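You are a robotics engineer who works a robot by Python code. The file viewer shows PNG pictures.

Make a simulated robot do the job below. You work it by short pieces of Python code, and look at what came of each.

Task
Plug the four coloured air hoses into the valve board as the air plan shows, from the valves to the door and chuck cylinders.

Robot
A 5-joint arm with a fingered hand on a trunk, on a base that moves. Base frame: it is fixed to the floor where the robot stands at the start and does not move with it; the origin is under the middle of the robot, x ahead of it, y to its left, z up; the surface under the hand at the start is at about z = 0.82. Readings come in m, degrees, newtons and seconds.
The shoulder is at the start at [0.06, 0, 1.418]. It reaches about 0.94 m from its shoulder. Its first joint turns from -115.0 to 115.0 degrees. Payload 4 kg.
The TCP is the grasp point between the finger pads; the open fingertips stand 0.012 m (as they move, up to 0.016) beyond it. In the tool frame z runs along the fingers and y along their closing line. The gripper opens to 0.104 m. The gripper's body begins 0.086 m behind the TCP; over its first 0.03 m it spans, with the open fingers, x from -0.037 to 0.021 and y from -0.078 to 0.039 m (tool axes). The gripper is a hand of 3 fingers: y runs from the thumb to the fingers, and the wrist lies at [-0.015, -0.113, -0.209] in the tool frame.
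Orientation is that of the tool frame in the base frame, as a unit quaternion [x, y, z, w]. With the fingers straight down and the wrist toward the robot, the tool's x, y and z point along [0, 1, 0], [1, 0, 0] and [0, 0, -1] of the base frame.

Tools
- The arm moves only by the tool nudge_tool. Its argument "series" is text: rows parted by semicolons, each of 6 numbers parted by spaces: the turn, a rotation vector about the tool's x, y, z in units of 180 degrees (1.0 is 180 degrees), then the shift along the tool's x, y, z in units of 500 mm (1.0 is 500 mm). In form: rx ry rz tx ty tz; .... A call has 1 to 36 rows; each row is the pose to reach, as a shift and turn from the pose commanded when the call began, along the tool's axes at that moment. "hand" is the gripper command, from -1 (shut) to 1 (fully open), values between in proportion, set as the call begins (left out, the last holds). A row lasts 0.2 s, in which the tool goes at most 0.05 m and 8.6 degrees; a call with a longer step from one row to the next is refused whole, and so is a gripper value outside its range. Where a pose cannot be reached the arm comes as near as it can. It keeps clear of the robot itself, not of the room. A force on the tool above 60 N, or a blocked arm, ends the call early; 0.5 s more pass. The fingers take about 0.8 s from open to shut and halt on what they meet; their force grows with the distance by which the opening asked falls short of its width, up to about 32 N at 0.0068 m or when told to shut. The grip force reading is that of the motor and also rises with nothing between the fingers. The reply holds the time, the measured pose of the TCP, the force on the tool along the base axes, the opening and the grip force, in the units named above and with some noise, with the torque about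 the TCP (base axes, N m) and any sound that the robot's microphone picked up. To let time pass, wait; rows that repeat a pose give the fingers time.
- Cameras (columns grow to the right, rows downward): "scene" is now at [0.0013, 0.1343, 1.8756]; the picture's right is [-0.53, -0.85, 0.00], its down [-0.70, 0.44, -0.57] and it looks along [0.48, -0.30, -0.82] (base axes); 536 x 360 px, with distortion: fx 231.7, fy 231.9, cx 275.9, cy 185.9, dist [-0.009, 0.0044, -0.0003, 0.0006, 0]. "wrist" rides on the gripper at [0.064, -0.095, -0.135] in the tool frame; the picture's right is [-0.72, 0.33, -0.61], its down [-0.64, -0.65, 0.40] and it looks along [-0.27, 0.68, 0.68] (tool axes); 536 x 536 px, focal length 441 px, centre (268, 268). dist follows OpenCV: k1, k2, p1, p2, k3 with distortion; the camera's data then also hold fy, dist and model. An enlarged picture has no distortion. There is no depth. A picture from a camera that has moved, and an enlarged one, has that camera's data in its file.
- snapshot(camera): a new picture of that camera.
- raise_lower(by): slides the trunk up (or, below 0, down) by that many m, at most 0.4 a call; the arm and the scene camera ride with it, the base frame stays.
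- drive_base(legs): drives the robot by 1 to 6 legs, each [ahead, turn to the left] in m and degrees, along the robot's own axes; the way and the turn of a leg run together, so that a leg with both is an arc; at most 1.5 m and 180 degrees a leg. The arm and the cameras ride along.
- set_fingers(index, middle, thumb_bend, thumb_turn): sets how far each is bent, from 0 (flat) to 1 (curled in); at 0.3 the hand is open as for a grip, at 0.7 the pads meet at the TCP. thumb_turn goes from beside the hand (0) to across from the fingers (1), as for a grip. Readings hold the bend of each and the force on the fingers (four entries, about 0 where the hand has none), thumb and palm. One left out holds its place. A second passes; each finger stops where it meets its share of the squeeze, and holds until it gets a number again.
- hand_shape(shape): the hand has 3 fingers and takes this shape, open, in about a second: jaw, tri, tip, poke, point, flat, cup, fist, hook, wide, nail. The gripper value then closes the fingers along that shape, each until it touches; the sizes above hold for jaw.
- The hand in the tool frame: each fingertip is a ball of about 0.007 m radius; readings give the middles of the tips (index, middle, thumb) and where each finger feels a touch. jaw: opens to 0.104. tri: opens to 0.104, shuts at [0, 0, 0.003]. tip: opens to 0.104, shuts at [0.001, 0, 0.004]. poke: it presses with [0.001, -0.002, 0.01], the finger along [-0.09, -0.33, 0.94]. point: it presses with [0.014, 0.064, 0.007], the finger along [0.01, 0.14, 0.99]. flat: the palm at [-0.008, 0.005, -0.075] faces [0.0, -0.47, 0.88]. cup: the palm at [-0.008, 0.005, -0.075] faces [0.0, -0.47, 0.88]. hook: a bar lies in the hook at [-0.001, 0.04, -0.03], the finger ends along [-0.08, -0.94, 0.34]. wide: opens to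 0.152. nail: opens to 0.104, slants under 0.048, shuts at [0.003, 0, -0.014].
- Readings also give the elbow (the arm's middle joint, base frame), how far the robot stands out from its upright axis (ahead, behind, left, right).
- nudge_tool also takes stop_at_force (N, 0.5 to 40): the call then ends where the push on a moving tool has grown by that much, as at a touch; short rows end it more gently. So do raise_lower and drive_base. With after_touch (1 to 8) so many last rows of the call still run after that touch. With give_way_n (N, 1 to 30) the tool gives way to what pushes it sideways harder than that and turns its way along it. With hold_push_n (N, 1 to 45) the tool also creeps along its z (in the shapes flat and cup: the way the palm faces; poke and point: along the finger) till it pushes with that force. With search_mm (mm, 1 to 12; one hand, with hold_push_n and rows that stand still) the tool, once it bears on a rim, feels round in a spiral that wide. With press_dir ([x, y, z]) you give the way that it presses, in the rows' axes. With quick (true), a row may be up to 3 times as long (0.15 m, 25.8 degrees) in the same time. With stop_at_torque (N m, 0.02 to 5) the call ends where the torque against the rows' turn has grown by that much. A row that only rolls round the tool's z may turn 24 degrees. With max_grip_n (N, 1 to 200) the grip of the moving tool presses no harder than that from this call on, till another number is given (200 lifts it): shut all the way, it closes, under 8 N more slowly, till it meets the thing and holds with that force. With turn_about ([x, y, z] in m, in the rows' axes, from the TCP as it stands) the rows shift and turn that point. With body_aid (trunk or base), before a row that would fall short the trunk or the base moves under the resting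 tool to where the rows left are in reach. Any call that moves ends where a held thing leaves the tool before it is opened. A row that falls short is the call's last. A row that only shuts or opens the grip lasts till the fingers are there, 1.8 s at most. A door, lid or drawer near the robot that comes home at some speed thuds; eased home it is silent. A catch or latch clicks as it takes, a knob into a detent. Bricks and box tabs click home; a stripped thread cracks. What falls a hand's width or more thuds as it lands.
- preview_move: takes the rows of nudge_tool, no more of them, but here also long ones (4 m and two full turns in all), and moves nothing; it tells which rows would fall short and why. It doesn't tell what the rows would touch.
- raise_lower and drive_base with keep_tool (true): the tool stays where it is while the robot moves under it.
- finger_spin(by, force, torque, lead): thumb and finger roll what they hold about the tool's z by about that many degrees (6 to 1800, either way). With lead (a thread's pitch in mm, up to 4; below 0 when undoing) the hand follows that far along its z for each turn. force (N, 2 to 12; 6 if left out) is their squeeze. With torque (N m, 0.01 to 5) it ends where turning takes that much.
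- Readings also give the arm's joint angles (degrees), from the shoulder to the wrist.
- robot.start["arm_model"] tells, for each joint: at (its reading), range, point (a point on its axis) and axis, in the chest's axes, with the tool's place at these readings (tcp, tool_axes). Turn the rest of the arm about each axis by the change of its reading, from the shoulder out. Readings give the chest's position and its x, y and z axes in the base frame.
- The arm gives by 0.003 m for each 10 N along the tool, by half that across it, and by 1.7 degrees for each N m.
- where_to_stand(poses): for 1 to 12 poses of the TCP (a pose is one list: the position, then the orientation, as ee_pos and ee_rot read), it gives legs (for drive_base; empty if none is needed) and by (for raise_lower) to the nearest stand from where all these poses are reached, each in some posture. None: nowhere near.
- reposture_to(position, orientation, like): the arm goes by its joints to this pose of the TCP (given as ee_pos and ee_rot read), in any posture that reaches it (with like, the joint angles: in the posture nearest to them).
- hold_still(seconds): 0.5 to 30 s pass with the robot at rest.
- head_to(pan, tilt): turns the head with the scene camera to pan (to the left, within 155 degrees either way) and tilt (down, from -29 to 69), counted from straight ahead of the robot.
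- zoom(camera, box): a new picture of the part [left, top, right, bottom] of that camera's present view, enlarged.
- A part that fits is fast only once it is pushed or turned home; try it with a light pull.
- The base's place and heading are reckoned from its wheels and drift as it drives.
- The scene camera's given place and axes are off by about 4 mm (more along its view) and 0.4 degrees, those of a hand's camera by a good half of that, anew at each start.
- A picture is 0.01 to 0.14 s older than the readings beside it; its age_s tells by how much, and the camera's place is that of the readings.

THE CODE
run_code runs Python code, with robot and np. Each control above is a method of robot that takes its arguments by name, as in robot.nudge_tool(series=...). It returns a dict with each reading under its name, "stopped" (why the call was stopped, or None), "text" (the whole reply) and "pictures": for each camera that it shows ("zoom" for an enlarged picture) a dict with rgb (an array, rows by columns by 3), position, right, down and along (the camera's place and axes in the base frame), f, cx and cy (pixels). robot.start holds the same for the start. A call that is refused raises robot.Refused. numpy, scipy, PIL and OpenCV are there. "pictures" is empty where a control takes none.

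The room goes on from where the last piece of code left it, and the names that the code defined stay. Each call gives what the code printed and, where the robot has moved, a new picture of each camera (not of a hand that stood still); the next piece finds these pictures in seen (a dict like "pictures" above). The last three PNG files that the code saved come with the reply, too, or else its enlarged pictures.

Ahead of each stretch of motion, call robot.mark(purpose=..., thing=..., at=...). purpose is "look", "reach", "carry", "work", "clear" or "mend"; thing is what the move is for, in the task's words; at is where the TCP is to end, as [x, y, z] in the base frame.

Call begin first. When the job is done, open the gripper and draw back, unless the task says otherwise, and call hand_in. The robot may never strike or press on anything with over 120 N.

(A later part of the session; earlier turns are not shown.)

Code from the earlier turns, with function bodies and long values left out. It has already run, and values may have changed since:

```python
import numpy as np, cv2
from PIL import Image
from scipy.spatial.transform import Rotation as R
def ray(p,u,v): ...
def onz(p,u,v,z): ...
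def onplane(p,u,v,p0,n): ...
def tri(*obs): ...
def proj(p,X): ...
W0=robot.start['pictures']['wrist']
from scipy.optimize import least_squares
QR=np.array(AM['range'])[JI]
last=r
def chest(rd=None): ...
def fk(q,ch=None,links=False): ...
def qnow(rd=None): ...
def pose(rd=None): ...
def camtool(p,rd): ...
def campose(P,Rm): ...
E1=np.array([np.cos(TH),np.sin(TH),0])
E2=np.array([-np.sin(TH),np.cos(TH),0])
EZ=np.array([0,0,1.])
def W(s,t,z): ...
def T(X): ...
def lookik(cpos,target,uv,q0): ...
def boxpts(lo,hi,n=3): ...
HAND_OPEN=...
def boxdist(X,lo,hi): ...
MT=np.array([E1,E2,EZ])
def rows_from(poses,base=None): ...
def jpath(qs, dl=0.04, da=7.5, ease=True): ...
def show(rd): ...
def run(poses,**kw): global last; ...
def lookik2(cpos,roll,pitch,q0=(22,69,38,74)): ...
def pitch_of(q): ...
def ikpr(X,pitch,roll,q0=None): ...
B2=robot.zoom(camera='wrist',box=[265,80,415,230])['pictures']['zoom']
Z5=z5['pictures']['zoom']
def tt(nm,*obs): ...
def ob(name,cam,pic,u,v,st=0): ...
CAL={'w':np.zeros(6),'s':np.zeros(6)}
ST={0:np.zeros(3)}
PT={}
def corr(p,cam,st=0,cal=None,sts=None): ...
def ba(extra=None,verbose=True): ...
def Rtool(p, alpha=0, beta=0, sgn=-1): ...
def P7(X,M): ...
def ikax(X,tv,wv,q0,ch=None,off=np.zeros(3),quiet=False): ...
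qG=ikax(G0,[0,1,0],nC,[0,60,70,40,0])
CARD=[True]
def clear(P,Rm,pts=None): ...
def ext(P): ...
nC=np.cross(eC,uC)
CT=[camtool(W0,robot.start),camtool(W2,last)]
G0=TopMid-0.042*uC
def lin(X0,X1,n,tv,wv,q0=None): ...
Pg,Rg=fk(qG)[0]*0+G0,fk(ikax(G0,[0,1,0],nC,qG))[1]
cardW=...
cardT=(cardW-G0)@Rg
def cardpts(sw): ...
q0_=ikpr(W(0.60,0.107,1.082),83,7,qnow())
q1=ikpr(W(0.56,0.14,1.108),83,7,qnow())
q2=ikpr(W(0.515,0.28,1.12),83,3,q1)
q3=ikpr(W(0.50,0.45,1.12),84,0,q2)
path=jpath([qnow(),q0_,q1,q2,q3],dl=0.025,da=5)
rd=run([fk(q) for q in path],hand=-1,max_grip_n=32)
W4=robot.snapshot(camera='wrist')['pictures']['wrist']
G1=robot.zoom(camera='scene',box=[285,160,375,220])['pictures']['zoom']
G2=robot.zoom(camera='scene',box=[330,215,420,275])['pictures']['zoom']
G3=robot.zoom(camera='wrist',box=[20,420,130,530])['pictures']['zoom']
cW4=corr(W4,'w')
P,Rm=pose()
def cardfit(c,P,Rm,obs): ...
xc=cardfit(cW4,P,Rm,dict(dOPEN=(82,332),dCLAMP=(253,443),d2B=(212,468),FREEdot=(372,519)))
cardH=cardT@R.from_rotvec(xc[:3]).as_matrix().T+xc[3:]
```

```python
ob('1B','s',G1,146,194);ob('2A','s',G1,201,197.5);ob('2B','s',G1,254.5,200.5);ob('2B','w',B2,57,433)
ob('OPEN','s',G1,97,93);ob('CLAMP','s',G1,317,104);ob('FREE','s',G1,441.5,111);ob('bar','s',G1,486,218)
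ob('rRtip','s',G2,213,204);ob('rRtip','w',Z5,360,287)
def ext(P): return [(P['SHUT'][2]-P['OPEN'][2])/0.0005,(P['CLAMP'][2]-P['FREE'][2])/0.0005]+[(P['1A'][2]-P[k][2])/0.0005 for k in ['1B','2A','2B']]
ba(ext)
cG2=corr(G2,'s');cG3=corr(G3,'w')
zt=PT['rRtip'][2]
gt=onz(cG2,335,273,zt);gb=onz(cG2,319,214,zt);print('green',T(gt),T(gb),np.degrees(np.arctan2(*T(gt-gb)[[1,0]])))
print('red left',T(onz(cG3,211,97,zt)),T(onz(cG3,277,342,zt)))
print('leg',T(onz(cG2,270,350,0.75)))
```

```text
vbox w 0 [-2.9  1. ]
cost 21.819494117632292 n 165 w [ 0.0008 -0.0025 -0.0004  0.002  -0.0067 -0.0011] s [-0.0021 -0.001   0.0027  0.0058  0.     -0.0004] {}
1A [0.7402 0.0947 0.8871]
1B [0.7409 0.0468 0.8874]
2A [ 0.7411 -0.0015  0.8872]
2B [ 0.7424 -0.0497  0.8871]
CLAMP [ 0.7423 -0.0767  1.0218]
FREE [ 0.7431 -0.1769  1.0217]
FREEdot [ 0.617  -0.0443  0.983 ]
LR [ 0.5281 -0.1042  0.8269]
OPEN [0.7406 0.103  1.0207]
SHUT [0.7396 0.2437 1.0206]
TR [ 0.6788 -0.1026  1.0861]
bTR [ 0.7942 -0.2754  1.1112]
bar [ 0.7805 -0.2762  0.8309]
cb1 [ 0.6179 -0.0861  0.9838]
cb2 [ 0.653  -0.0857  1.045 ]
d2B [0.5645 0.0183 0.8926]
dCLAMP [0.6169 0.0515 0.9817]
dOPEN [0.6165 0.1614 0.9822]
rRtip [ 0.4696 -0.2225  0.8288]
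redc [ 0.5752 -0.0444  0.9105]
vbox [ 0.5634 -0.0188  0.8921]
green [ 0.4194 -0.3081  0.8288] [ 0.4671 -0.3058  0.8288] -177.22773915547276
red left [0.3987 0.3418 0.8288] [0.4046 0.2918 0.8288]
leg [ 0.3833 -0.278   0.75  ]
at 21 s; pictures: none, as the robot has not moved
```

```python
rd=robot.drive_base(legs=[[0.275,10]],keep_tool=True);last=rd;show(rd);print(rd['text'])
```

```text
t 24.5 stop None TCP(stz) [0.4987 0.4531 1.1212] q [-35.7  50.2  89.9  33.7   5.7] F(stz) [-0.  -0.4 -2.6] M [0.12, -0.08, -0.02] open 0.0001 grip 31.7
t: 24.5
ee_pos: [0.5658, 0.3659, 1.1212]
ee_rot: [0.449, 0.853, -0.234, -0.128]
ft_force: [-0.1, -0.4, -2.6]
moment: [0.12, -0.08, -0.02]
opening: 0.0001
grasp_force: 31.7
shape: jaw
bend: [0.71, 0.71, 0.68, 1.0]
finger forces: [20.0, 10.2, 0.0, 0.1, 29.1, 0.0]
fingertips: [[0.0044, 0.0029, 0.0044], [-0.0093, 0.0021, 0.0033], [0.0012, -0.0087, 0.0016]]
touch: [[0.0059, -0.0007, 0.0039], [-0.0079, -0.0019, 0.0039], [0.0006, -0.0046, 0.0014]]
joint angles: [-35.7, 50.2, 0.0, 89.9, 0.0, 33.7, 5.7]
elbow: [0.3854, 0.1926, 1.605]
trunk travel left (down, up): [-0.931, 0.059]
robot x, y, heading: [0.1103, 0.0046, 4.1]
stands out: [0.563, 0.286, 0.392, 0.326]
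chest position: [0.1103, 0.0052, 1.4182]
chest axes: [[0.9973, 0.0734, -0.0005], [-0.0734, 0.9973, -0.0002], [0.0005, 0.0002, 1.0]]
head pan, tilt: [-5.0, 52.0]
cut short: leg 1
at 24 s; pictures: scene, wrist
```

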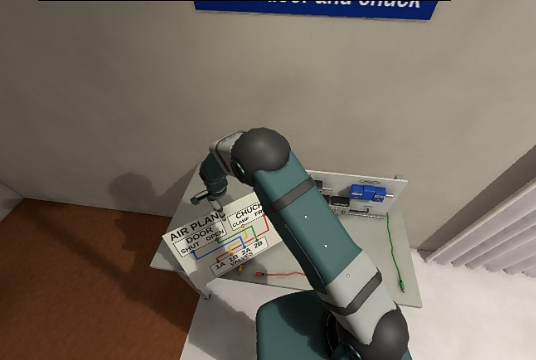

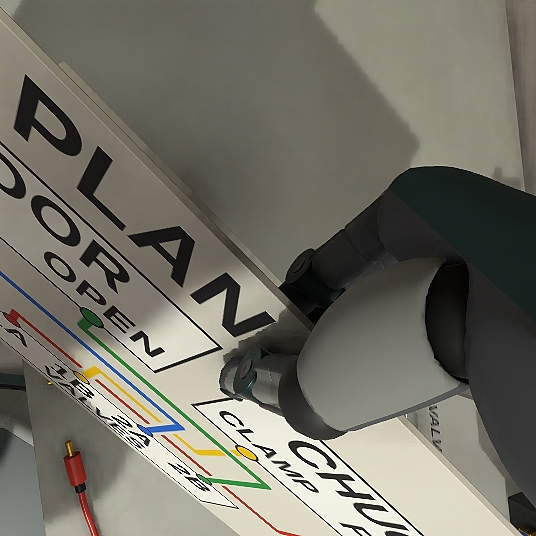

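```python
W5=robot.snapshot(camera='wrist')['pictures']['wrist'];CT.append(camtool(W5,last))
cW5=corr(W5,'w');P,Rm=pose()
xc=cardfit(cW5,P,Rm,dict(dOPEN=(92,318),dCLAMP=(247,453),d2B=(205,478)))
cardH=cardT@R.from_rotvec(xc[:3]).as_matrix().T+xc[3:]
print(np.array([T(P+Rm@cardH[i]) for i in [0,2,5,-6,-4,-1]]))
def chest_after(legs,ch=None):
    cp,cR=ch or chest();cp=cp.copy();h=np.arctan2(cR[1,0],cR[0,0])
    for d,a in legs:
        a=np.radians(a);c=d*(np.sinc(a/2/np.pi));cp[:2]+=c*np.array([np.cos(h+a/2),np.sin(h+a/2)]);h+=a
    return cp,R.from_rotvec([0,0,h]).as_matrix()
ch2=chest_after([[0.165,6]]);print(T(ch2[0]))
def ikpr(X,pitch,roll,q0=None,ch=None):
    def f(x):
        q=np.r_[x,roll];return np.r_[(fk(q,ch)[0]-X)*5,(pitch_of(q)-pitch)/57]
    s=least_squares(f,np.clip((qnow() if q0 is None else np.array(q0))[:4],QR[:4,0]+1.1,QR[:4,1]-1.1),bounds=(QR[:4,0]+1,QR[:4,1]-1))
    if s.cost>1e-7: print('IK miss',s.cost)
    return np.r_[s.x,roll]
qpark=ikpr(W(0.59,0.70,1.10),88,20,ch=ch2);print(qpark)
for ch in [chest(),chest_after([[0.08,3]]),ch2]:
    P,Rm=fk(qpark,ch);print(T(P),np.array([T(P+Rm@cardH[i]) for i in [0,2,5,-6,-4,-1]]).round(3).tolist())
```

```text
card in hand [-8.1597  1.0019  4.4794] [-0.0034 -0.0022 -0.0014] 3.2843852877289614
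[[0.5598 0.2191 0.8877]
 [0.7091 0.342  0.9128]
 [0.6461 0.2995 1.1691]
 [0.2935 0.545  0.8763]
 [0.4427 0.6679 0.9015]
 [0.3798 0.6254 1.1578]]
[0.266  0.0701 1.4182]
[-44.489   81.6081  29.7882  66.6047  20.    ]
[0.4959 0.6155 1.0997] [[0.52, 0.367, 0.875], [0.682, 0.475, 0.885], [0.63, 0.45, 1.147], [0.286, 0.717, 0.863], [0.448, 0.825, 0.873], [0.396, 0.8, 1.134]]
[0.5417 0.6559 1.1   ] [[0.579, 0.409, 0.875], [0.735, 0.526, 0.886], [0.685, 0.498, 1.147], [0.327, 0.746, 0.863], [0.483, 0.863, 0.874], [0.433, 0.835, 1.135]]
[0.59 0.7  1.1 ] [[0.64, 0.455, 0.875], [0.79, 0.58, 0.886], [0.741, 0.55, 1.147], [0.371, 0.779, 0.863], [0.52, 0.904, 0.874], [0.472, 0.873, 1.135]]
at 24 s; pictures: none, as the robot has not moved
```

```python
qpark=ikpr(W(0.60,0.70,1.105),88,-28,ch=ch2);print(qpark)
for ch in [chest(),chest_after([[0.08,3]]),ch2]:
    P,Rm=fk(qpark,ch);print(T(P),np.array([T(P+Rm@cardH[i]) for i in [0,2,5,-6,-4,-1]]).round(3).tolist())
path=jpath([qnow(),qpark],dl=0.025,da=4)
cl=[min(clear(*fk(q),cardH).values()) for q in path];print(cl)
if min(cl)>0.03:
    rd=run([fk(q) for q in path])
    rd=robot.drive_base(legs=[[0.165,6]]);last=rd;show(rd);print(rd['text'])
```

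```text
IK miss 0.00018648240538343824
[-46.2415  89.9627  12.3055  74.891  -28.    ]
[0.5045 0.6124 1.1049] [[0.718, 0.472, 0.886], [0.739, 0.666, 0.899], [0.716, 0.608, 1.159], [0.3, 0.52, 0.859], [0.321, 0.713, 0.873], [0.298, 0.656, 1.133]]
[0.5505 0.6532 1.1053] [[0.771, 0.525, 0.886], [0.782, 0.719, 0.9], [0.762, 0.66, 1.16], [0.351, 0.55, 0.86], [0.363, 0.745, 0.873], [0.342, 0.686, 1.133]]
[0.599  0.6977 1.1053] [[0.826, 0.581, 0.886], [0.827, 0.775, 0.9], [0.81, 0.715, 1.16], [0.405, 0.585, 0.86], [0.406, 0.779, 0.873], [0.389, 0.719, 1.133]]
[0.058, 0.055, 0.052, 0.05, 0.048, 0.047, 0.045, 0.045, 0.044, 0.044, 0.044, 0.044, 0.044]
t 27.9 stop None TCP(stz) [0.5039 0.613  1.1038] q [-46.2  89.3  13.6  74.1 -27.8] F(stz) [-0.3  0.1 -2.8] M [0.08, -0.07, 0.02] open 0.0001 grip 32.3
t 29.4 stop None TCP(stz) [0.5988 0.6975 1.1063] q [-46.2  89.8  12.5  74.6 -27.8] F(stz) [-0.1 -0.1 -2.1] M [0.12, 0.0, 0.03] open 0.0001 grip 31.8
t: 29.4
ee_pos: [0.7044, 0.5907, 1.1063]
ee_rot: [0.052, 0.954, -0.295, -0.002]
ft_force: [-0.1, -0.1, -2.1]
moment: [0.12, 0.0, 0.03]
opening: 0.0001
grasp_force: 31.8
shape: jaw
bend: [0.7, 0.71, 0.69, 1.0]
finger forces: [21.4, 9.6, 0.0, 0.1, 29.7, 0.0]
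fingertips: [[0.0057, 0.0029, 0.0038], [-0.0129, 0.0023, 0.0039], [-0.0005, -0.0079, 0.0024]]
touch: [[0.0069, 0.0002, 0.0038], [-0.0129, -0.0016, 0.0041], [0.0002, -0.0047, 0.0018]]
joint angles: [-46.2, 89.8, 0.0, 12.5, 0.0, 74.6, -27.8]
elbow: [0.5202, 0.3197, 1.3818]
trunk travel left (down, up): [-0.931, 0.059]
robot x, y, heading: [0.275, 0.0258, 10.0]
stands out: [0.596, 0.286, 0.563, 0.326]
chest position: [0.2737, 0.0252, 1.4177]
chest axes: [[0.9843, 0.1766, 0.001], [-0.1766, 0.9843, -0.0002], [-0.001, 0.0, 1.0]]
head pan, tilt: [-5.0, 52.0]
at 29 s; pictures: scene, wrist
```

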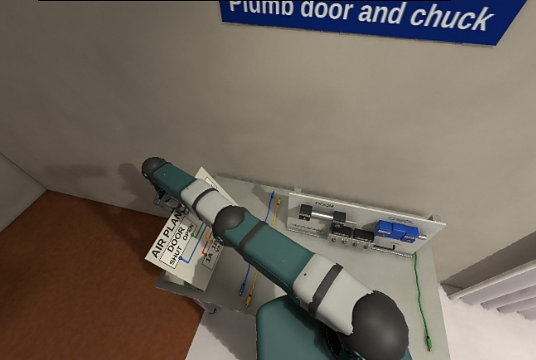

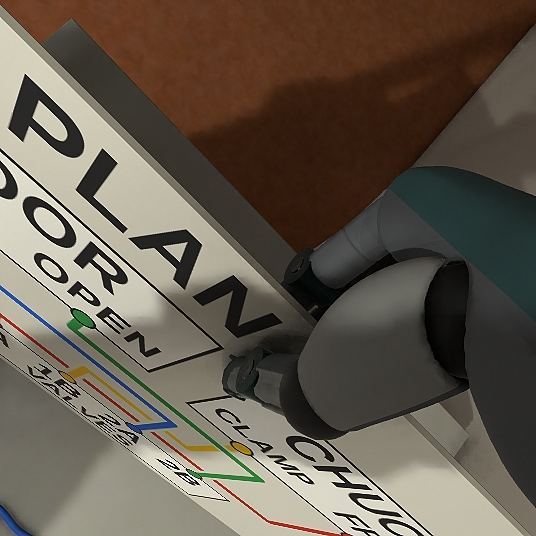

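```python
W6=robot.snapshot(camera='wrist')['pictures']['wrist'];CT.append(camtool(W6,last))
S4=robot.snapshot(camera='scene')['pictures']['scene']
cW6=corr(W6,'w');P,Rm=pose()
xc=cardfit(cW6,P,Rm,dict(dOPEN=(83,319),dCLAMP=(240,448),d2B=(193,473)))
cardH=cardT@R.from_rotvec(xc[:3]).as_matrix().T+xc[3:]
print(np.array([T(P+Rm@cardH[i]) for i in [0,2,5,-6,-4,-1]]))
print('table edge in wrist',T(onz(cW6,40,45,0.82)),T(onz(cW6,55,30,0.82)),T(onz(cW6,308,250,0.82)))
H1=robot.zoom(camera='scene',box=[130,150,310,320])['pictures']['zoom']
H2=robot.zoom(camera='scene',box=[290,190,380,250])['pictures']['zoom']
H3=robot.zoom(camera='scene',box=[350,205,440,265])['pictures']['zoom']
```

```text
card in hand [-6.1879  3.6669  1.7761] [-0.0022 -0.0021 -0.0004] 1.604361430443974
[[0.8123 0.5753 0.8774]
 [0.8114 0.7702 0.8845]
 [0.8107 0.7186 1.1468]
 [0.3914 0.5734 0.8758]
 [0.3904 0.7683 0.883 ]
 [0.3897 0.7166 1.1453]]
table edge in wrist [0.3644 0.7807 0.82  ] [0.3628 0.8003 0.82  ] [0.6828 0.8348 0.82  ]
at 29 s; pictures: 075_zoom.png, 076_zoom.png, 077_zoom.png
```

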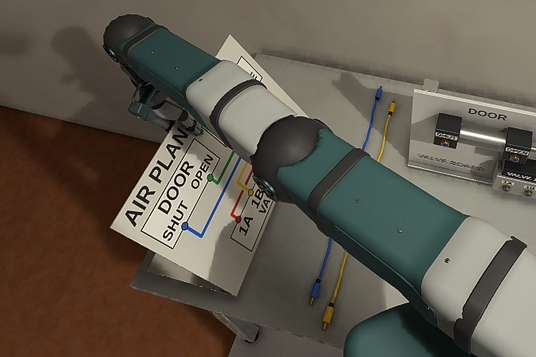

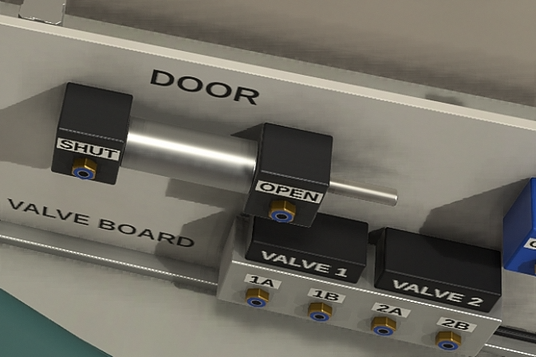

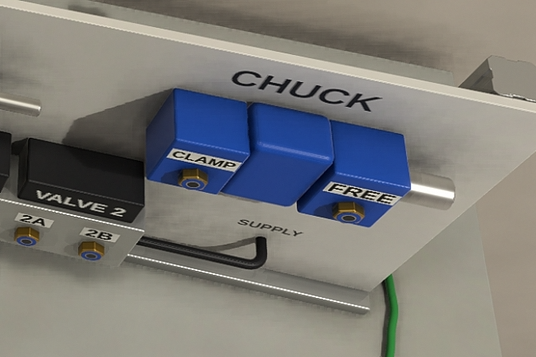

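```python
for nm,p_,uv in [('SHUT',H2,(83,173)),('OPEN',H2,(281,215)),('1A',H2,(255,301)),('1B',H2,(319,315)),('2A',H2,(383,329.5)),('2B',H2,(447,344.5)),('2A',H3,(25,240)),('2B',H3,(90,255)),('CLAMP',H3,(191,185)),('FREE',H3,(347,218))]:
    ob(nm,'s',p_,*uv,st=1)
ba(ext,verbose=False);print({k:T(PT[k]) for k in ['1A','1B','2A','2B','SHUT','OPEN','CLAMP','FREE']})
rd=robot.raise_lower(by=-0.064,stop_at_force=4.5);last=rd;show(rd);print(rd['text'])
```

```text
vbox w 0 [-3.  1.]
cost 25.009484554013014 n 188 w [ 0.0008 -0.0023 -0.0004  0.0024 -0.0065 -0.0011] s [-0.0022 -0.003   0.0026  0.004   0.0001 -0.0005] {1: array([-0.0018, -0.0043,  0.0047])}
{'1A': array([0.7402, 0.0948, 0.8873]), '1B': array([0.7409, 0.0468, 0.8875]), '2A': array([ 0.7412, -0.0015,  0.8874]), '2B': array([ 0.7424, -0.0496,  0.8871]), 'SHUT': array([0.7395, 0.2436, 1.0207]), 'OPEN': array([0.7405, 0.103 , 1.0208]), 'CLAMP': array([ 0.7423, -0.0768,  1.0218]), 'FREE': array([ 0.7431, -0.1769,  1.0217])}
t 33.9 stop the force on the tool changed by as much as was asked; the commanded pose is now the measured one TCP(stz) [0.5997 0.6984 1.0466] q [-46.3  89.6  12.4  74.8 -27.8] F(stz) [ 0.4  0.8 -2.2] M [0.05, -0.03, -0.04] open 0.0001 grip 32.1
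t: 33.9
ee_pos: [0.7054, 0.5914, 1.0466]
ee_rot: [0.053, 0.954, -0.294, -0.003]
ft_force: [0.5, 0.7, -2.2]
moment: [0.05, -0.03, -0.04]
opening: 0.0001
grasp_force: 32.1
shape: jaw
bend: [0.71, 0.71, 0.69, 1.0]
finger forces: [20.2, 11.1, 0.1, 0.0, 30.2, 0.1]
fingertips: [[0.0057, 0.0029, 0.0038], [-0.0107, 0.0039, 0.004], [-0.0005, -0.0079, 0.0024]]
touch: [[0.0067, -0.0014, 0.0044], [-0.0106, -0.0021, 0.0037], [-0.0007, -0.0032, 0.0019]]
joint angles: [-46.3, 89.6, 0.0, 12.4, 0.0, 74.8, -27.8]
elbow: [0.5195, 0.3186, 1.3208]
trunk travel left (down, up): [-0.868, 0.122]
robot x, y, heading: [0.2749, 0.0258, 9.9]
stands out: [0.598, 0.286, 0.564, 0.326]
chest position: [0.2744, 0.0254, 1.3545]
chest axes: [[0.9844, 0.1761, -0.0002], [-0.1761, 0.9844, -0.0004], [0.0001, 0.0004, 1.0]]
head pan, tilt: [-4.9, 52.0]
stopped: the force on the tool changed by as much as was asked; the commanded pose is now the measured one
at 34 s; pictures: scene, wrist
```

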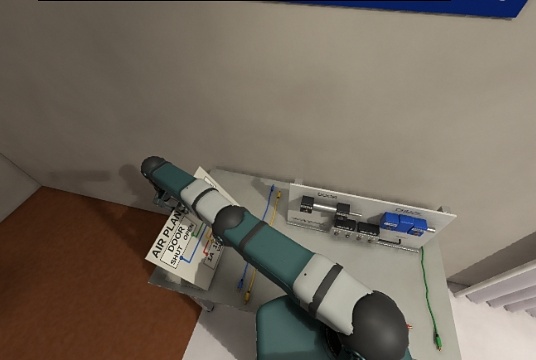

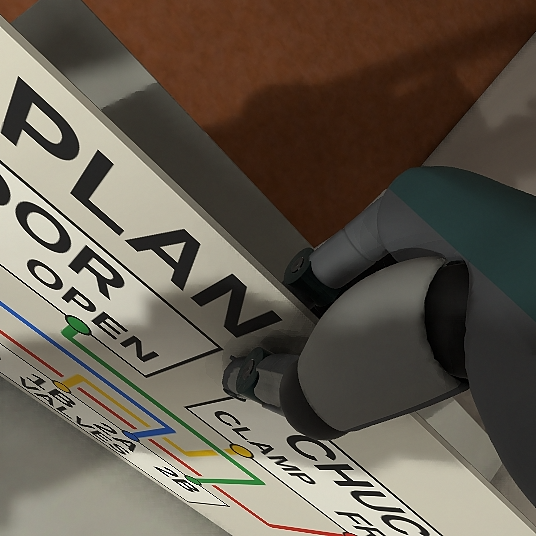

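```python
CP=np.mean([c[0] for c in CT],0);CR=R.from_matrix(np.array([c[1] for c in CT])).mean().as_matrix();print(CP,CR)
CPc=CP+CR@CAL['w'][:3];CRc=CR@R.from_rotvec(CAL['w'][3:]).as_matrix()
TC=dict(position=CPc,right=CRc[:,0],down=CRc[:,1],along=CRc[:,2],f=441.2,cx=268.,cy=268.)
for nm,uv in dict(closed_disc=(298,265),half_d1=(279,267),half_d2=(318,227),half_knuckle=(385,200),open_d1=(293,236),open_d2=(325,218)).items():
    print(nm,onplane(TC,*uv,[0.014,0,0],[1,0,0]))
for nm,uv in dict(thumb_closed=(247,362),thumb_half=(222,432),thumb_open=(205,470)).items():
    print(nm,onplane(TC,*uv,[0.009,0,0],[1,0,0]))
print(proj(TC,[0.006,0.029,0.004]),proj(TC,[-0.011,0.029,0.004]))
I1=robot.zoom(camera='scene',box=[130,150,220,210])['pictures']['zoom']
I2=robot.zoom(camera='scene',box=[390,300,480,360])['pictures']['zoom']
```

```text
[ 0.0636 -0.0949 -0.1351] [[-0.7196 -0.6403 -0.2688]
 [ 0.3253 -0.6528  0.6841]
 [-0.6134  0.4048  0.6781]]
closed_disc [ 0.014   0.0237 -0.0318]
half_d1 [ 0.014   0.0324 -0.0161]
half_d2 [ 0.014   0.0456 -0.0346]
half_knuckle [ 0.014   0.031  -0.0716]
open_d1 [ 0.014   0.0544 -0.0151]
open_d2 [ 0.014   0.0498 -0.0372]
thumb_closed [ 0.009  -0.0128 -0.0154]
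thumb_half [ 0.009  -0.0402 -0.0198]
thumb_open [ 0.009  -0.0519 -0.0197]
[261.003  302.1434] [288.2601 325.5114]
at 34 s; pictures: 080_zoom.png, 081_zoom.png
```

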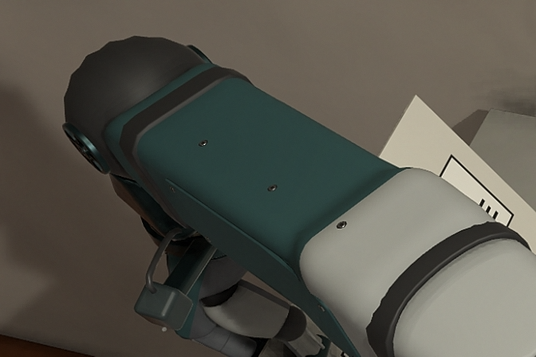

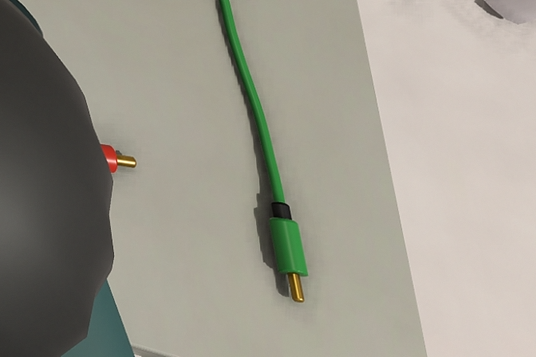

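```python
PARK=dict(pose=pose(),q=qnow(),ch=chest())
robot.mark(purpose="clear",thing="air plan stand",at=(pose()[0]+0.08*EZ).tolist())
rd=run([pose()]*2,hand=0.75)
rd=robot.raise_lower(by=0.08);last=rd;show(rd)
```

```text
t 35.5 stop None TCP(stz) [0.6    0.6988 1.0453] q [-46.2  89.6  12.5  74.9 -27.8] F(stz) [-0.4 -0.4 -0.2] M [0.02, -0.01, 0.02] open 0.0896 grip 0.1
t 37.1 stop None TCP(stz) [0.6008 0.6964 1.125 ] q [-46.2  89.7  12.5  74.8 -27.8] F(stz) [ 0.6 -0.3 -0.5] M [0.05, 0.0, -0.02] open 0.0896 grip 0.0
at 37 s; pictures: scene, wrist
```

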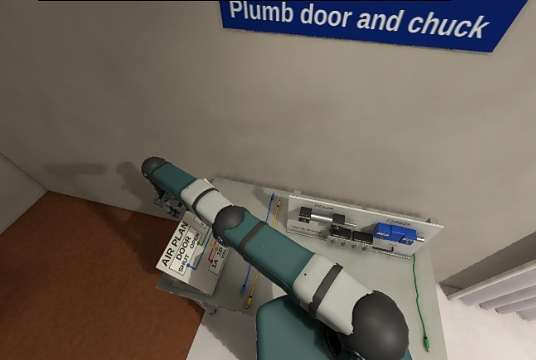

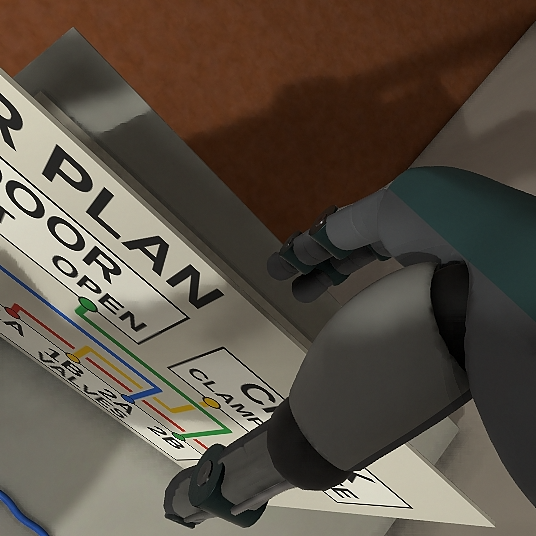

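```python
CUR=[1]
def toR(X,st=None):
    s=ST[CUR[0] if st is None else st];return R.from_rotvec([0,0,-s[2]]).apply(X-np.r_[s[:2],0])
def azv(a): return np.cos(np.radians(a))*E1+np.sin(np.radians(a))*E2
def azof(v): v=T(v);return np.degrees(np.arctan2(v[1],v[0]))
ZP=0.829
cI2=corr(I2,'s');gt=onz(cI2,299,299,ZP);gf=onz(cI2,293,271,ZP);gb=onz(cI2,284,224,ZP);gk=onz(cI2,280,207,ZP)
print(T(gt),T(gf),T(gb),T(gk),azof(gt-gk))
def grasp_ik(X,paz,sgn,beta,q0,x0=0.003,z0=0.0035,ch=None):
    y=Rtool(azv(paz),0,beta,sgn)[:,1]
    q=ikax(X,[0,1,0],y,q0,ch,off=np.array([-x0,0,z0]));Rm=fk(q,ch)[1];a=Rm.T@azv(paz)
    return q,np.degrees(np.arcsin(a[2])),a
Xg=(gf+gb)/2;pg=azof(gt-gk)
qg,al,a=grasp_ik(Xg,pg,-1,0,[90,70,110,-40,0]);print(qg,al,a,T(fk(qg)[0]),[T(x).round(3) for x in fk(qg,links=True)[2]])
HAND_N=np.vstack([boxpts([-0.018,0.017,-0.004],[0.013,0.031,0.010]),boxpts([-0.007,-0.031,-0.004],[0.007,-0.017,0.009]),boxpts([-0.02,0.02,-0.06],[0.015,0.048,-0.025]),boxpts([-0.028,-0.06,-0.086],[0.024,0.04,-0.06]),HAND_OPEN[81:]])
qup=ikpr(W(0.595,0.675,1.165),88,-28,qnow())
q1=ikpr(W(0.62,0.38,1.17),85,-15,qup);q2=ikpr(W(0.67,0.0,1.13),75,-5,q1);q3=ikpr(W(0.53,-0.27,0.99),58,5,q2)
Pg_,Rg_=fk(qg);qpre=ikax(Pg_-Rg_[:,2]*0.05,[0,1,0],Rg_[:,1],qg)
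path=jpath([qnow(),qup,q1,q2,q3,qpre],dl=0.045,da=8)
for q in path:
    P,Rm=fk(q);print(q.round(0),T(P).round(3),min(clear(P,Rm,HAND_N).values()))
```

```text
[ 0.4206 -0.3087  0.829 ] [ 0.4344 -0.3076  0.829 ] [ 0.4582 -0.3064  0.829 ] [ 0.467  -0.3055  0.829 ] -176.03085821551713
[ 95.0272  91.1793 101.7567 -50.6476  13.2115] -8.036451957157292 [-0.9902  0.     -0.1398] [ 0.4488 -0.3068  0.8329] [array([0.323, 0.09 , 1.336]), array([0.323, 0.09 , 1.436]), array([ 0.408, -0.238,  1.392]), array([ 0.397, -0.197,  1.038]), array([ 0.408, -0.238,  0.983])]
[-46.  81.  27.  70. -28.] [0.599 0.692 1.148] 0.302
[-45.  67.  50.  61. -28.] [0.593 0.657 1.171] 0.325
[-43.  58.  66.  54. -26.] [0.597 0.615 1.179] 0.333
[-41.  52.  78.  48. -24.] [0.602 0.572 1.183] 0.3
[-38.  46.  88.  43. -22.] [0.606 0.528 1.185] 0.269
[-34.  41.  98.  38. -20.] [0.608 0.485 1.184] 0.24
[-31.  38. 106.  33. -18.] [0.611 0.441 1.181] 0.209
[-26.  35. 113.  28. -16.] [0.615 0.398 1.175] 0.179
[-21.  34. 118.  23. -14.] [0.627 0.358 1.164] 0.145
[-15.  34. 121.  19. -13.] [0.639 0.317 1.155] 0.113
[ -9.  33. 124.  16. -12.] [0.649 0.275 1.147] 0.096
[ -2.  33. 127.  14. -11.] [0.656 0.233 1.142] 0.086
[  4.  33. 129.  11. -10.] [0.66  0.19  1.137] 0.078
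[ 11.  33. 131.   9.  -9.] [0.663 0.149 1.134] 0.075
[ 18.  33. 132.   7.  -8.] [0.664 0.109 1.131] 0.074
[ 25.  32. 133.   4.  -7.] [0.665 0.07  1.13 ] 0.075
[ 31.  32. 134.   1.  -6.] [0.667 0.031 1.129] 0.074
[ 37.  32. 134.  -2.  -5.] [ 0.671 -0.008  1.13 ] 0.071
[ 43.  33. 134.  -6.  -4.] [ 0.671 -0.048  1.127] 0.071
[ 49.  36. 133. -10.  -3.] [ 0.665 -0.09   1.118] 0.071
[ 55.  39. 132. -15.  -1.] [ 0.654 -0.129  1.103] 0.075
[ 61.  43. 131. -19.  -0.] [ 0.637 -0.165  1.085] 0.08
[ 66.  47. 130. -24.   1.] [ 0.616 -0.197  1.065] 0.096
[ 71.  51. 128. -28.   2.] [ 0.591 -0.225  1.042] 0.129
[ 76.  56. 126. -33.   3.] [ 0.563 -0.249  1.018] 0.164
[ 82.  61. 124. -37.   5.] [ 0.533 -0.268  0.993] 0.159
[ 86.  67. 121. -42.   7.] [ 0.504 -0.285  0.965] 0.132
[ 90.  73. 117. -46.   9.] [ 0.478 -0.299  0.933] 0.1
[ 94.  80. 113. -49.  11.] [ 0.453 -0.306  0.898] 0.066
[ 96.  83. 111. -51.  12.] [ 0.442 -0.307  0.882] 0.05
at 37 s; pictures: none, as the robot has not moved
```

```python
poses=[fk(q) for q in path]
pv=robot.preview_move(series=rows_from(poses));print(pv['text'])
if 'every row is in reach' in pv['text']:
    robot.mark(purpose="reach",thing="green hose plug",at=Pg_.tolist())
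    rd=run(poses,hand=-0.28);print(T(fk(qpre)[0]),qpre)
    W7=robot.snapshot(camera='wrist')['pictures']['wrist'];CT.append(camtool(W7,last))
```

```text
would fall short: row 30 (row 30: the arm can't take that pose from this posture; short by 0.02 m and 355.0 degrees; another posture of the arm reaches the last pose; with body_aid the robot looks for a place from which the rows are in reach)
fingertips at the last pose, as now bent (base frame): [[0.386, -0.427, 0.878], [0.369, -0.425, 0.876], [0.39, -0.32, 0.878]]
at 37 s; pictures: scene, wrist
```

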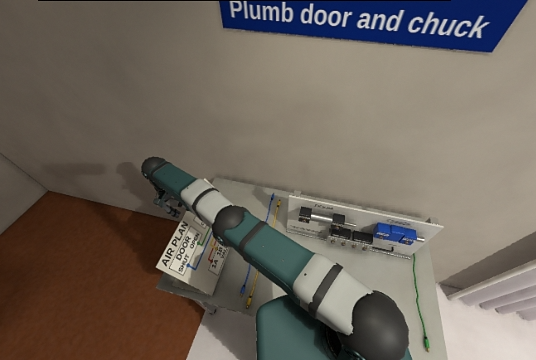

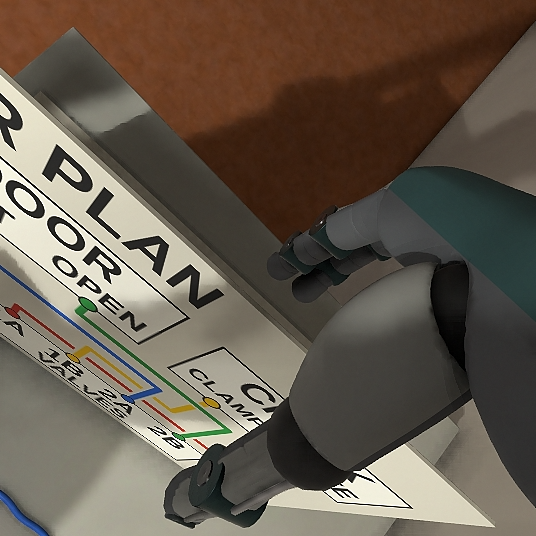

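```python
def rows_from(poses,base=None):
    P,Rm=base or pose()
    out=[];prev=np.zeros(3)
    for p,m in poses:
        rv=R.from_matrix(Rm.T@m).as_rotvec()/np.pi;n=np.linalg.norm(rv)
        if n>0.5:
            alt=rv*(1-2/n)
            if np.linalg.norm(alt-prev)<np.linalg.norm(rv-prev): rv=alt
        prev=rv;tr=Rm.T@(p-P)/0.5
        out.append(' '.join('%.6f'%v for v in np.r_[rv,tr]))
    return '; '.join(out)
print(rows_from(poses).split(';')[-3:])
pv=robot.preview_move(series=rows_from(poses));print(pv['text'])
if 'every row is in reach' in pv['text']:
    robot.mark(purpose="reach",thing="green hose plug",at=Pg_.tolist())
    rd=run(poses,hand=-0.28);print(T(fk(qpre)[0]),qpre)
    W7=robot.snapshot(camera='wrist')['pictures']['wrist'];CT.append(camtool(W7,last))
```

```text
[' -0.048438 0.304310 0.911027 0.378398 -1.414592 1.422466', ' -0.049922 0.299972 0.946043 0.431359 -1.386356 1.485553', ' -0.050724 0.297864 0.961263 0.454631 -1.368898 1.511851']
every row is in reach
fingertips at the last pose, as now bent (base frame): [[0.386, -0.427, 0.878], [0.369, -0.425, 0.876], [0.39, -0.32, 0.878]]
t 43.7 stop None TCP(stz) [ 0.4405 -0.305   0.8835] q [ 96.   82.4 111.5 -51.3  12. ] F(stz) [-0.3 -0.2  0.5] M [0.0, -0.01, 0.0] open 0.0372 grip 0.1
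[ 0.4415 -0.3072  0.8815] [ 95.8973  82.8402 110.6835 -51.1158  12.1121]
at 44 s; pictures: scene, wrist
```

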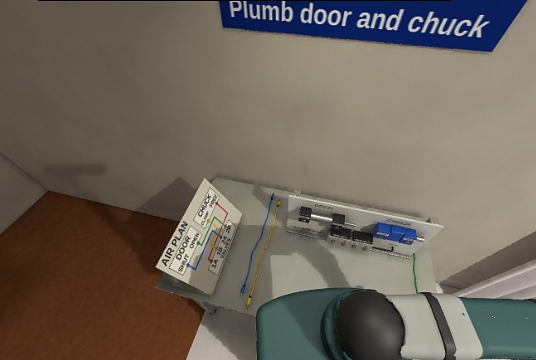

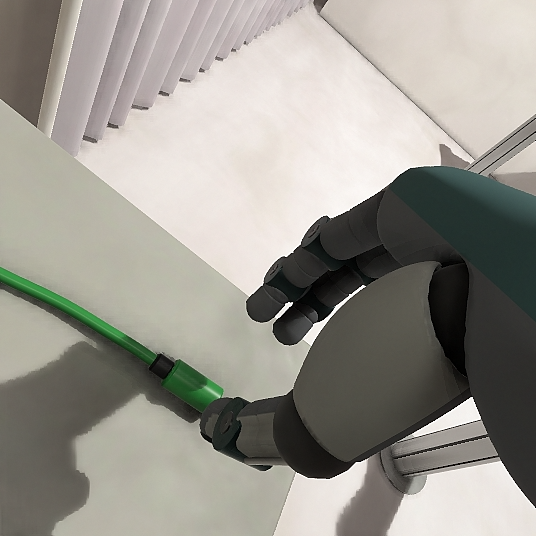

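```python
J1=robot.zoom(camera='wrist',box=[140,335,240,435])['pictures']['zoom']
def cmask(rgb,col):
    h=cv2.cvtColor(cv2.GaussianBlur(rgb,(0,0),0.8),cv2.COLOR_RGB2HSV).astype(int);H,S,V=h[...,0],h[...,1],h[...,2]
    m={'green':(H>45)&(H<78)&(S>75)&(V>18),'red':((H<8)|(H>172))&(S>95)&(V>25),'blue':(H>98)&(H<125)&(S>85)&(V>25),'yellow':(H>14)&(H<32)&(S>125)&(V>30)}[col]
    return cv2.morphologyEx(m.astype(np.uint8),cv2.MORPH_OPEN,np.ones((3,3),np.uint8))
def projn(p,X):
    d=np.atleast_2d(X)-p['position'];z=d@p['along']
    return np.c_[p['cx']+p['f']*(d@p['right'])/z,p['cy']+p.get('fy',p['f'])*(d@p['down'])/z]
def rim(X,a,r,n=48):
    b=np.cross(a,[0.01,0.02,1.]);b/=np.linalg.norm(b);c=np.cross(a,b);t=np.linspace(0,2*np.pi,n,endpoint=False)
    return X+r*(np.outer(np.cos(t),b)+np.outer(np.sin(t),c))
from scipy.spatial import ConvexHull
DIM=dict(r=0.008,L=0.026,tip=0.014,boot=0.008)
def hullres(c,X,a,pts,r,L):
    uv=projn(c,np.vstack([rim(X+a*L/2,a,r),rim(X-a*L/2,a,r)]));eq=ConvexHull(uv).equations
    return (pts@eq[:,:2].T+eq[:,2]).max(1)
def contour(pic,col,seed,excl=None):
    m=cmask(pic['rgb'],col);n,lab=cv2.connectedComponents(m)
    ys,xs=np.nonzero(m);i=np.argmin((xs-seed[0])**2+(ys-seed[1])**2);k=(lab==lab[ys[i],xs[i]]).astype(np.uint8)
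    cs=max(cv2.findContours(k,cv2.RETR_EXTERNAL,cv2.CHAIN_APPROX_NONE)[0],key=len)[:,0,:].astype(float)+0.5
    if excl is not None: cs=cs[~excl(cs[:,0],cs[:,1])]
    return cs[::2]
def draw(pic,c,X,a,fn,pts=None):
    im=pic['rgb'].copy();L=DIM['L']
    for s0,s1,r in [(-L/2,L/2,DIM['r']),(L/2,L/2+DIM['tip'],0.003),(-L/2-DIM['boot'],-L/2,0.005)]:
        uv=projn(c,np.vstack([rim(X+a*s0,a,r),rim(X+a*s1,a,r)]))-0.5;h=uv[ConvexHull(uv).vertices]
        cv2.polylines(im,[(h*16).astype(np.int32)],True,(255,0,255),1,cv2.LINE_AA,4)
    if pts is not None:
        for u,v in pts[::3]: im[int(v),int(u)]=(255,255,255)
    Image.fromarray(im).save(fn)
def fit_table(pic,c,col,X0,az0,free='',excl=None,z=None,fn='fit.png'):
    z=ZP if z is None else z
    pts=contour(pic,col,proj(c,X0),excl)
    o,d=ray(c,*pts.mean(0));X0=o+d*(z-o[2])/d[2]
    def un(x): return np.r_[x[:2],x[3]],azv(x[2]*1000),x[4],x[5]
    x0=np.r_[X0[:2],az0/1000,z,DIM['r'],DIM['L']];w=np.array([0,0,0,0 if 'z' in free else 1e6,0 if 'r' in free else 1e6,0 if 'L' in free else 1e6])
    x=x0
    for fs in [10,3,1.2]:
        x=least_squares(lambda x:np.r_[hullres(c,*un(x)[:2],pts,*un(x)[2:])+0.5,((x-x0)*w/30).repeat(30)],x,loss='cauchy',f_scale=fs,x_scale=1e-3).x
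    X,a,r,L=un(x);e=hullres(c,X,a,pts,r,L);print(col,T(X),'az',round(azof(a),1),'r,L',round(r,4),round(L,4),'inl',(abs(e)<2).mean().round(2))
    draw(pic,c,X,a,fn,pts);return X,azof(a)
fit_table(G3,corr(G3,'w'),'red',W(0.4016,0.315,ZP),97,'rL',fn='a.png')
fit_table(Z5,corr(Z5,'w'),'red',W(0.463,-0.195,ZP),-82,'rL',fn='b.png')
fit_table(J1,corr(J1,'w'),'green',Xg,pg,'r',fn='c.png')
```

```text
red [0.4021 0.3149 0.829 ] az 97.0 r,L 0.0075 0.0267 inl 0.83
red [ 0.4648 -0.1808  0.829 ] az -86.5 r,L 0.0071 0.0538 inl 0.27
green [ 0.4465 -0.3078  0.829 ] az -176.5 r,L 0.0074 0.026 inl 0.57
at 44 s; pictures: a.png, b.png, c.png
```

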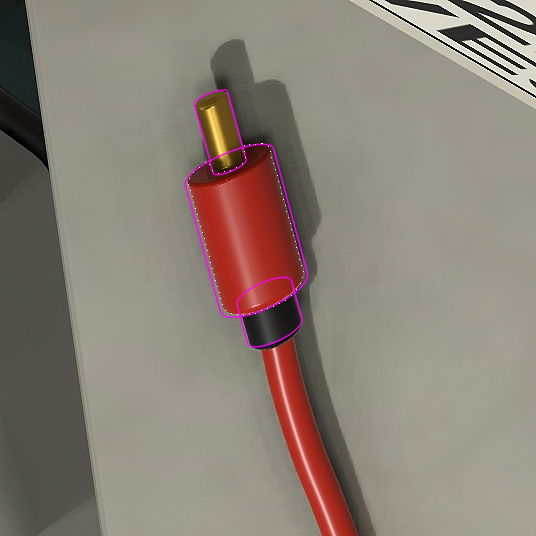

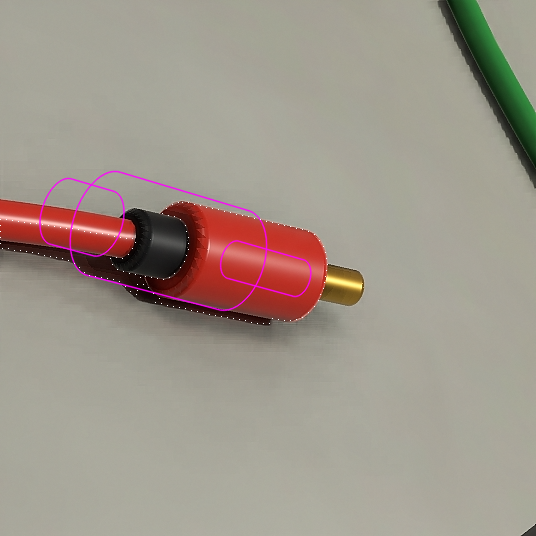

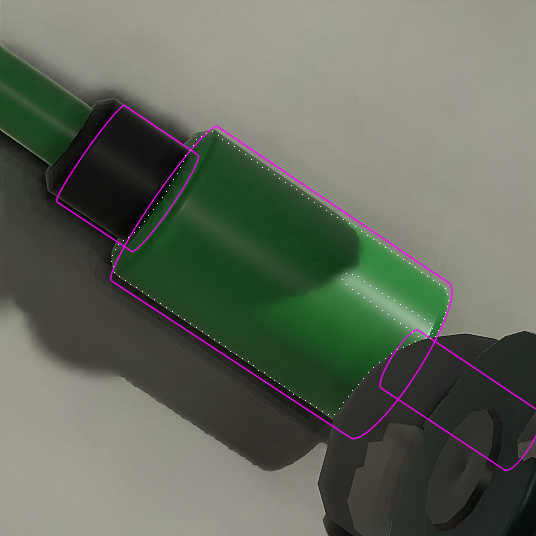

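```python
DIM.update(r=0.0075,L=0.027,tip=0.0135,boot=0.0095)
def best_pose():
    # pose from the wrist camera's data (free of reading noise)
    p=robot.snapshot(camera='wrist')['pictures']['wrist']
    M=R.from_matrix(np.array([p['right'],p['down'],p['along']]).T).as_matrix();Rm=M@CR.T
    return p['position']-Rm@CP,Rm
_pose_raw=pose
def rows_from(poses,base=None):
    P,Rm=base or best_pose()
    out=[];prev=np.zeros(3)
    for p,m in poses:
        rv=R.from_matrix(Rm.T@m).as_rotvec()/np.pi;n=np.linalg.norm(rv)
        if n>0.5:
            alt=rv*(1-2/n)
            if np.linalg.norm(alt-prev)<np.linalg.norm(rv-prev): rv=alt
        prev=rv;tr=Rm.T@(p-P)/0.5
        out.append(' '.join('%.6f'%v for v in np.r_[rv,tr]))
    return '; '.join(out)
print(T(best_pose()[0]),T(pose()[0]),T(fk(qnow())[0]))
Xg=W(0.4462,-0.3078,ZP)
qg,al,a=grasp_ik(Xg-0.001*EZ,-176.5,-1,0,qnow());Pg_,Rg_=fk(qg)
P=best_pose()[0];mid=Pg_+EZ*0.012
rd=run([(P+(mid-P)*k,Rg_) for k in [0.4,0.8,1.0]])
rd=run([(mid+(Pg_-mid)*k,Rg_) for k in [0.33,0.66,1.0]],stop_at_force=3)
def tips(rd=None):
    P,Rm=best_pose();return np.array([T(P+Rm@np.array(t)) for t in (rd or last)['fingertips']])
print(T(Pg_),T(best_pose()[0]));print(tips(),rd['finger forces'],rd.get('touch'))
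```

```text
[ 0.442  -0.3052  0.8838] [ 0.4405 -0.305   0.8835] [ 0.44   -0.3044  0.884 ]
t 44.6 stop None TCP(stz) [ 0.4467 -0.3089  0.8408] q [ 95.4  89.6 103.7 -51.3  13.6] F(stz) [-1.1 -0.2  0.6] M [-0.02, -0.01, 0.0] open 0.0372 grip 0.0
t 45.9 stop stopped in row 3: the force on the tool changed by as much as was asked; the commanded pose now lies on the row's line, as far along as the tool got TCP(stz) [ 0.4484 -0.3069  0.833 ] q [ 95.2  90.8 102.4 -51.3  13.7] F(stz) [ 0.3 -0.6  0.8] M [-0.04, 0.01, 0.02] open 0.0375 grip 0.1
[ 0.4487 -0.3076  0.8319] [ 0.4492 -0.3067  0.835 ]
[[ 0.4565 -0.3323  0.8319]
 [ 0.4403 -0.3337  0.8295]
 [ 0.4482 -0.2805  0.8322]] [0.0, 0.6, 0.1, 0.0, 0.1, 0.0] [None, [-0.0151, 0.0244, 0.0118], None]
at 46 s; pictures: scene, wrist
```

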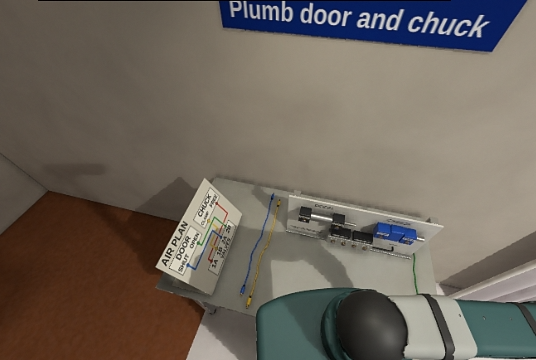

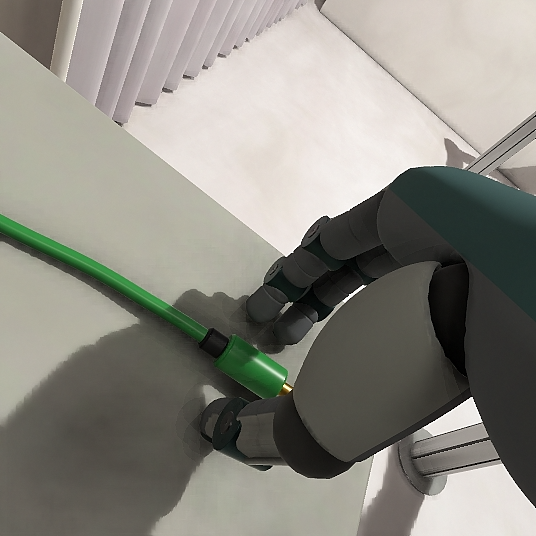

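```python
ZP=0.8285
J2=robot.zoom(camera='wrist',box=[195,310,305,420])['pictures']['zoom']
fit_table(J2,corr(J2,'w'),'green',Xg,pg,'z',fn='c.png')
P,Rm=best_pose()
rd=run([(P+0.0005*EZ,Rm)]*2,hand=-1,max_grip_n=20);print(rd['text'])
J3=robot.zoom(camera='wrist',box=[195,310,305,420])['pictures']['zoom']
Image.fromarray(J3['rgb']).save('d.png')
```

```text
green [ 0.4468 -0.3075  0.8282] az -176.5 r,L 0.0075 0.027 inl 0.75
t 47.9 stop None TCP(stz) [ 0.4487 -0.3067  0.8334] q [ 95.2  90.8 102.5 -51.2  13.7] F(stz) [0.3 1.1 1.5] M [0.02, -0.01, -0.01] open 0.0074 grip 20.0
t: 47.9
ee_pos: [0.3928, -0.3757, 0.8334]
ee_rot: [0.996, -0.052, 0.073, 0.005]
ft_force: [0.5, 1.0, 1.5]
moment: [0.02, -0.01, -0.01]
opening: 0.0074
grasp_force: 20.0
shape: jaw
bend: [0.69, 0.69, 0.65, 1.0]
finger forces: [11.5, 5.7, 0.0, 0.1, 17.9, 0.1]
fingertips: [[0.0048, 0.0092, 0.0042], [-0.0104, 0.0085, 0.0036], [0.0002, -0.0137, 0.0027]]
touch: [[0.0033, 0.0049, 0.0053], [-0.0105, 0.0042, 0.0048], [-0.0002, -0.0089, 0.0038]]
joint angles: [95.2, 90.8, 0.0, 102.5, 0.0, -51.2, 13.7]
elbow: [0.3634, -0.3028, 1.3954]
joints allow a turn about the tool's z of: [0.0, 0.0]
trunk travel left (down, up): [-0.948, 0.042]
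robot x, y, heading: [0.2749, 0.0258, 9.9]
stands out: [0.286, 0.286, 0.326, 0.461]
chest position: [0.2739, 0.0253, 1.4354]
chest axes: [[0.9844, 0.1762, 0.0], [-0.1762, 0.9844, 0.0], [0.0, 0.0, 1.0]]
head pan, tilt: [-4.9, 52.0]
at 48 s; pictures: scene, wrist, c.png, d.png
```

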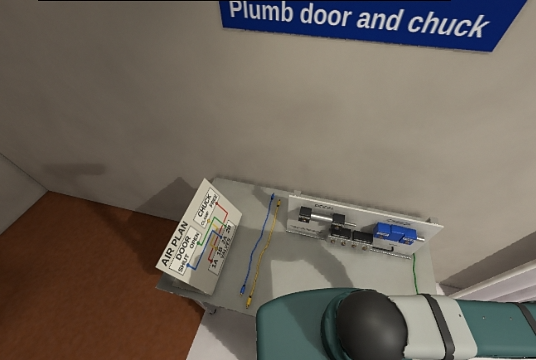

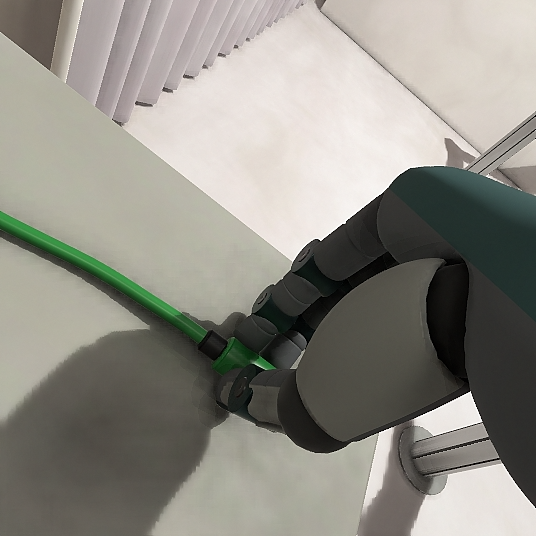

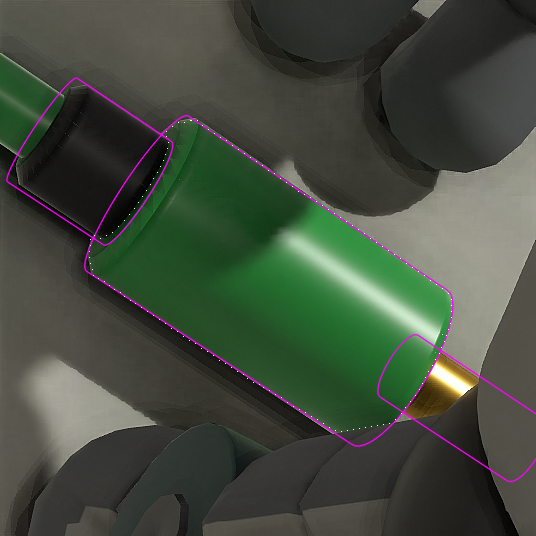

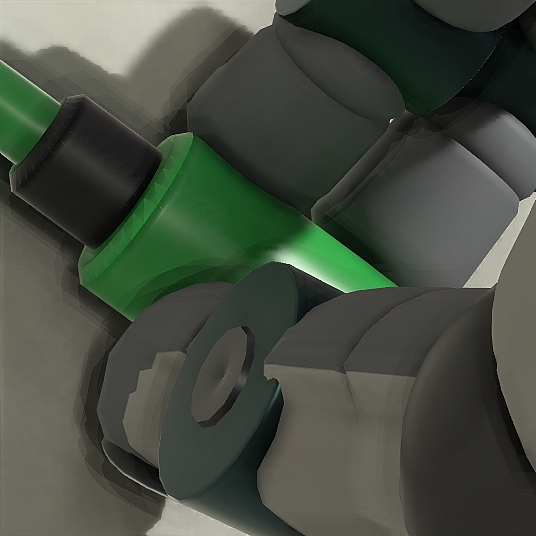

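```python
qa=ikpr(W(0.46,-0.312,0.89),54,13,qnow());qb=ikpr(W(0.55,-0.345,1.12),55,10,qa);qc=ikpr(W(0.635,-0.36,1.365),55,5,qb)
path=jpath([qnow(),qa,qb,qc],dl=0.035)
print([min(clear(*fk(q),HAND_N).values()) for q in path],qc)
poses=[fk(q) for q in path]
pv=robot.preview_move(series=rows_from(poses));print(pv['text'])
if 'every row is in reach' in pv['text']:
    robot.mark(purpose="carry",thing="green hose, drawn out from behind the board",at=W(0.525,-0.15,0.84).tolist())
    rd=run(poses)
    K1=robot.zoom(camera='scene',box=[370,200,520,360])['pictures']['zoom']
```

```text
[0.02, 0.052, 0.082, 0.112, 0.143, 0.174, 0.205, 0.23, 0.235, 0.234, 0.226, 0.223, 0.226, 0.234, 0.247, 0.264, 0.285, 0.295] [ 76.618   15.8673 109.4396  19.6941   5.    ]
every row is in reach
fingertips at the last pose, as now bent (base frame): [[0.572, -0.465, 1.36], [0.558, -0.47, 1.36], [0.56, -0.445, 1.362]]
t 49.1 stop stopped in row 4: the held thing left the tool; the commanded pose is now the measured one TCP(stz) [ 0.4576 -0.3138  0.8912] q [ 93.9  80.3 110.7 -47.3  12.5] F(stz) [-0.4  0.2  0.2] M [-0.02, 0.0, 0.01] open 0.0 grip 15.4
at 49 s; pictures: scene, wrist, 111_zoom.png
```

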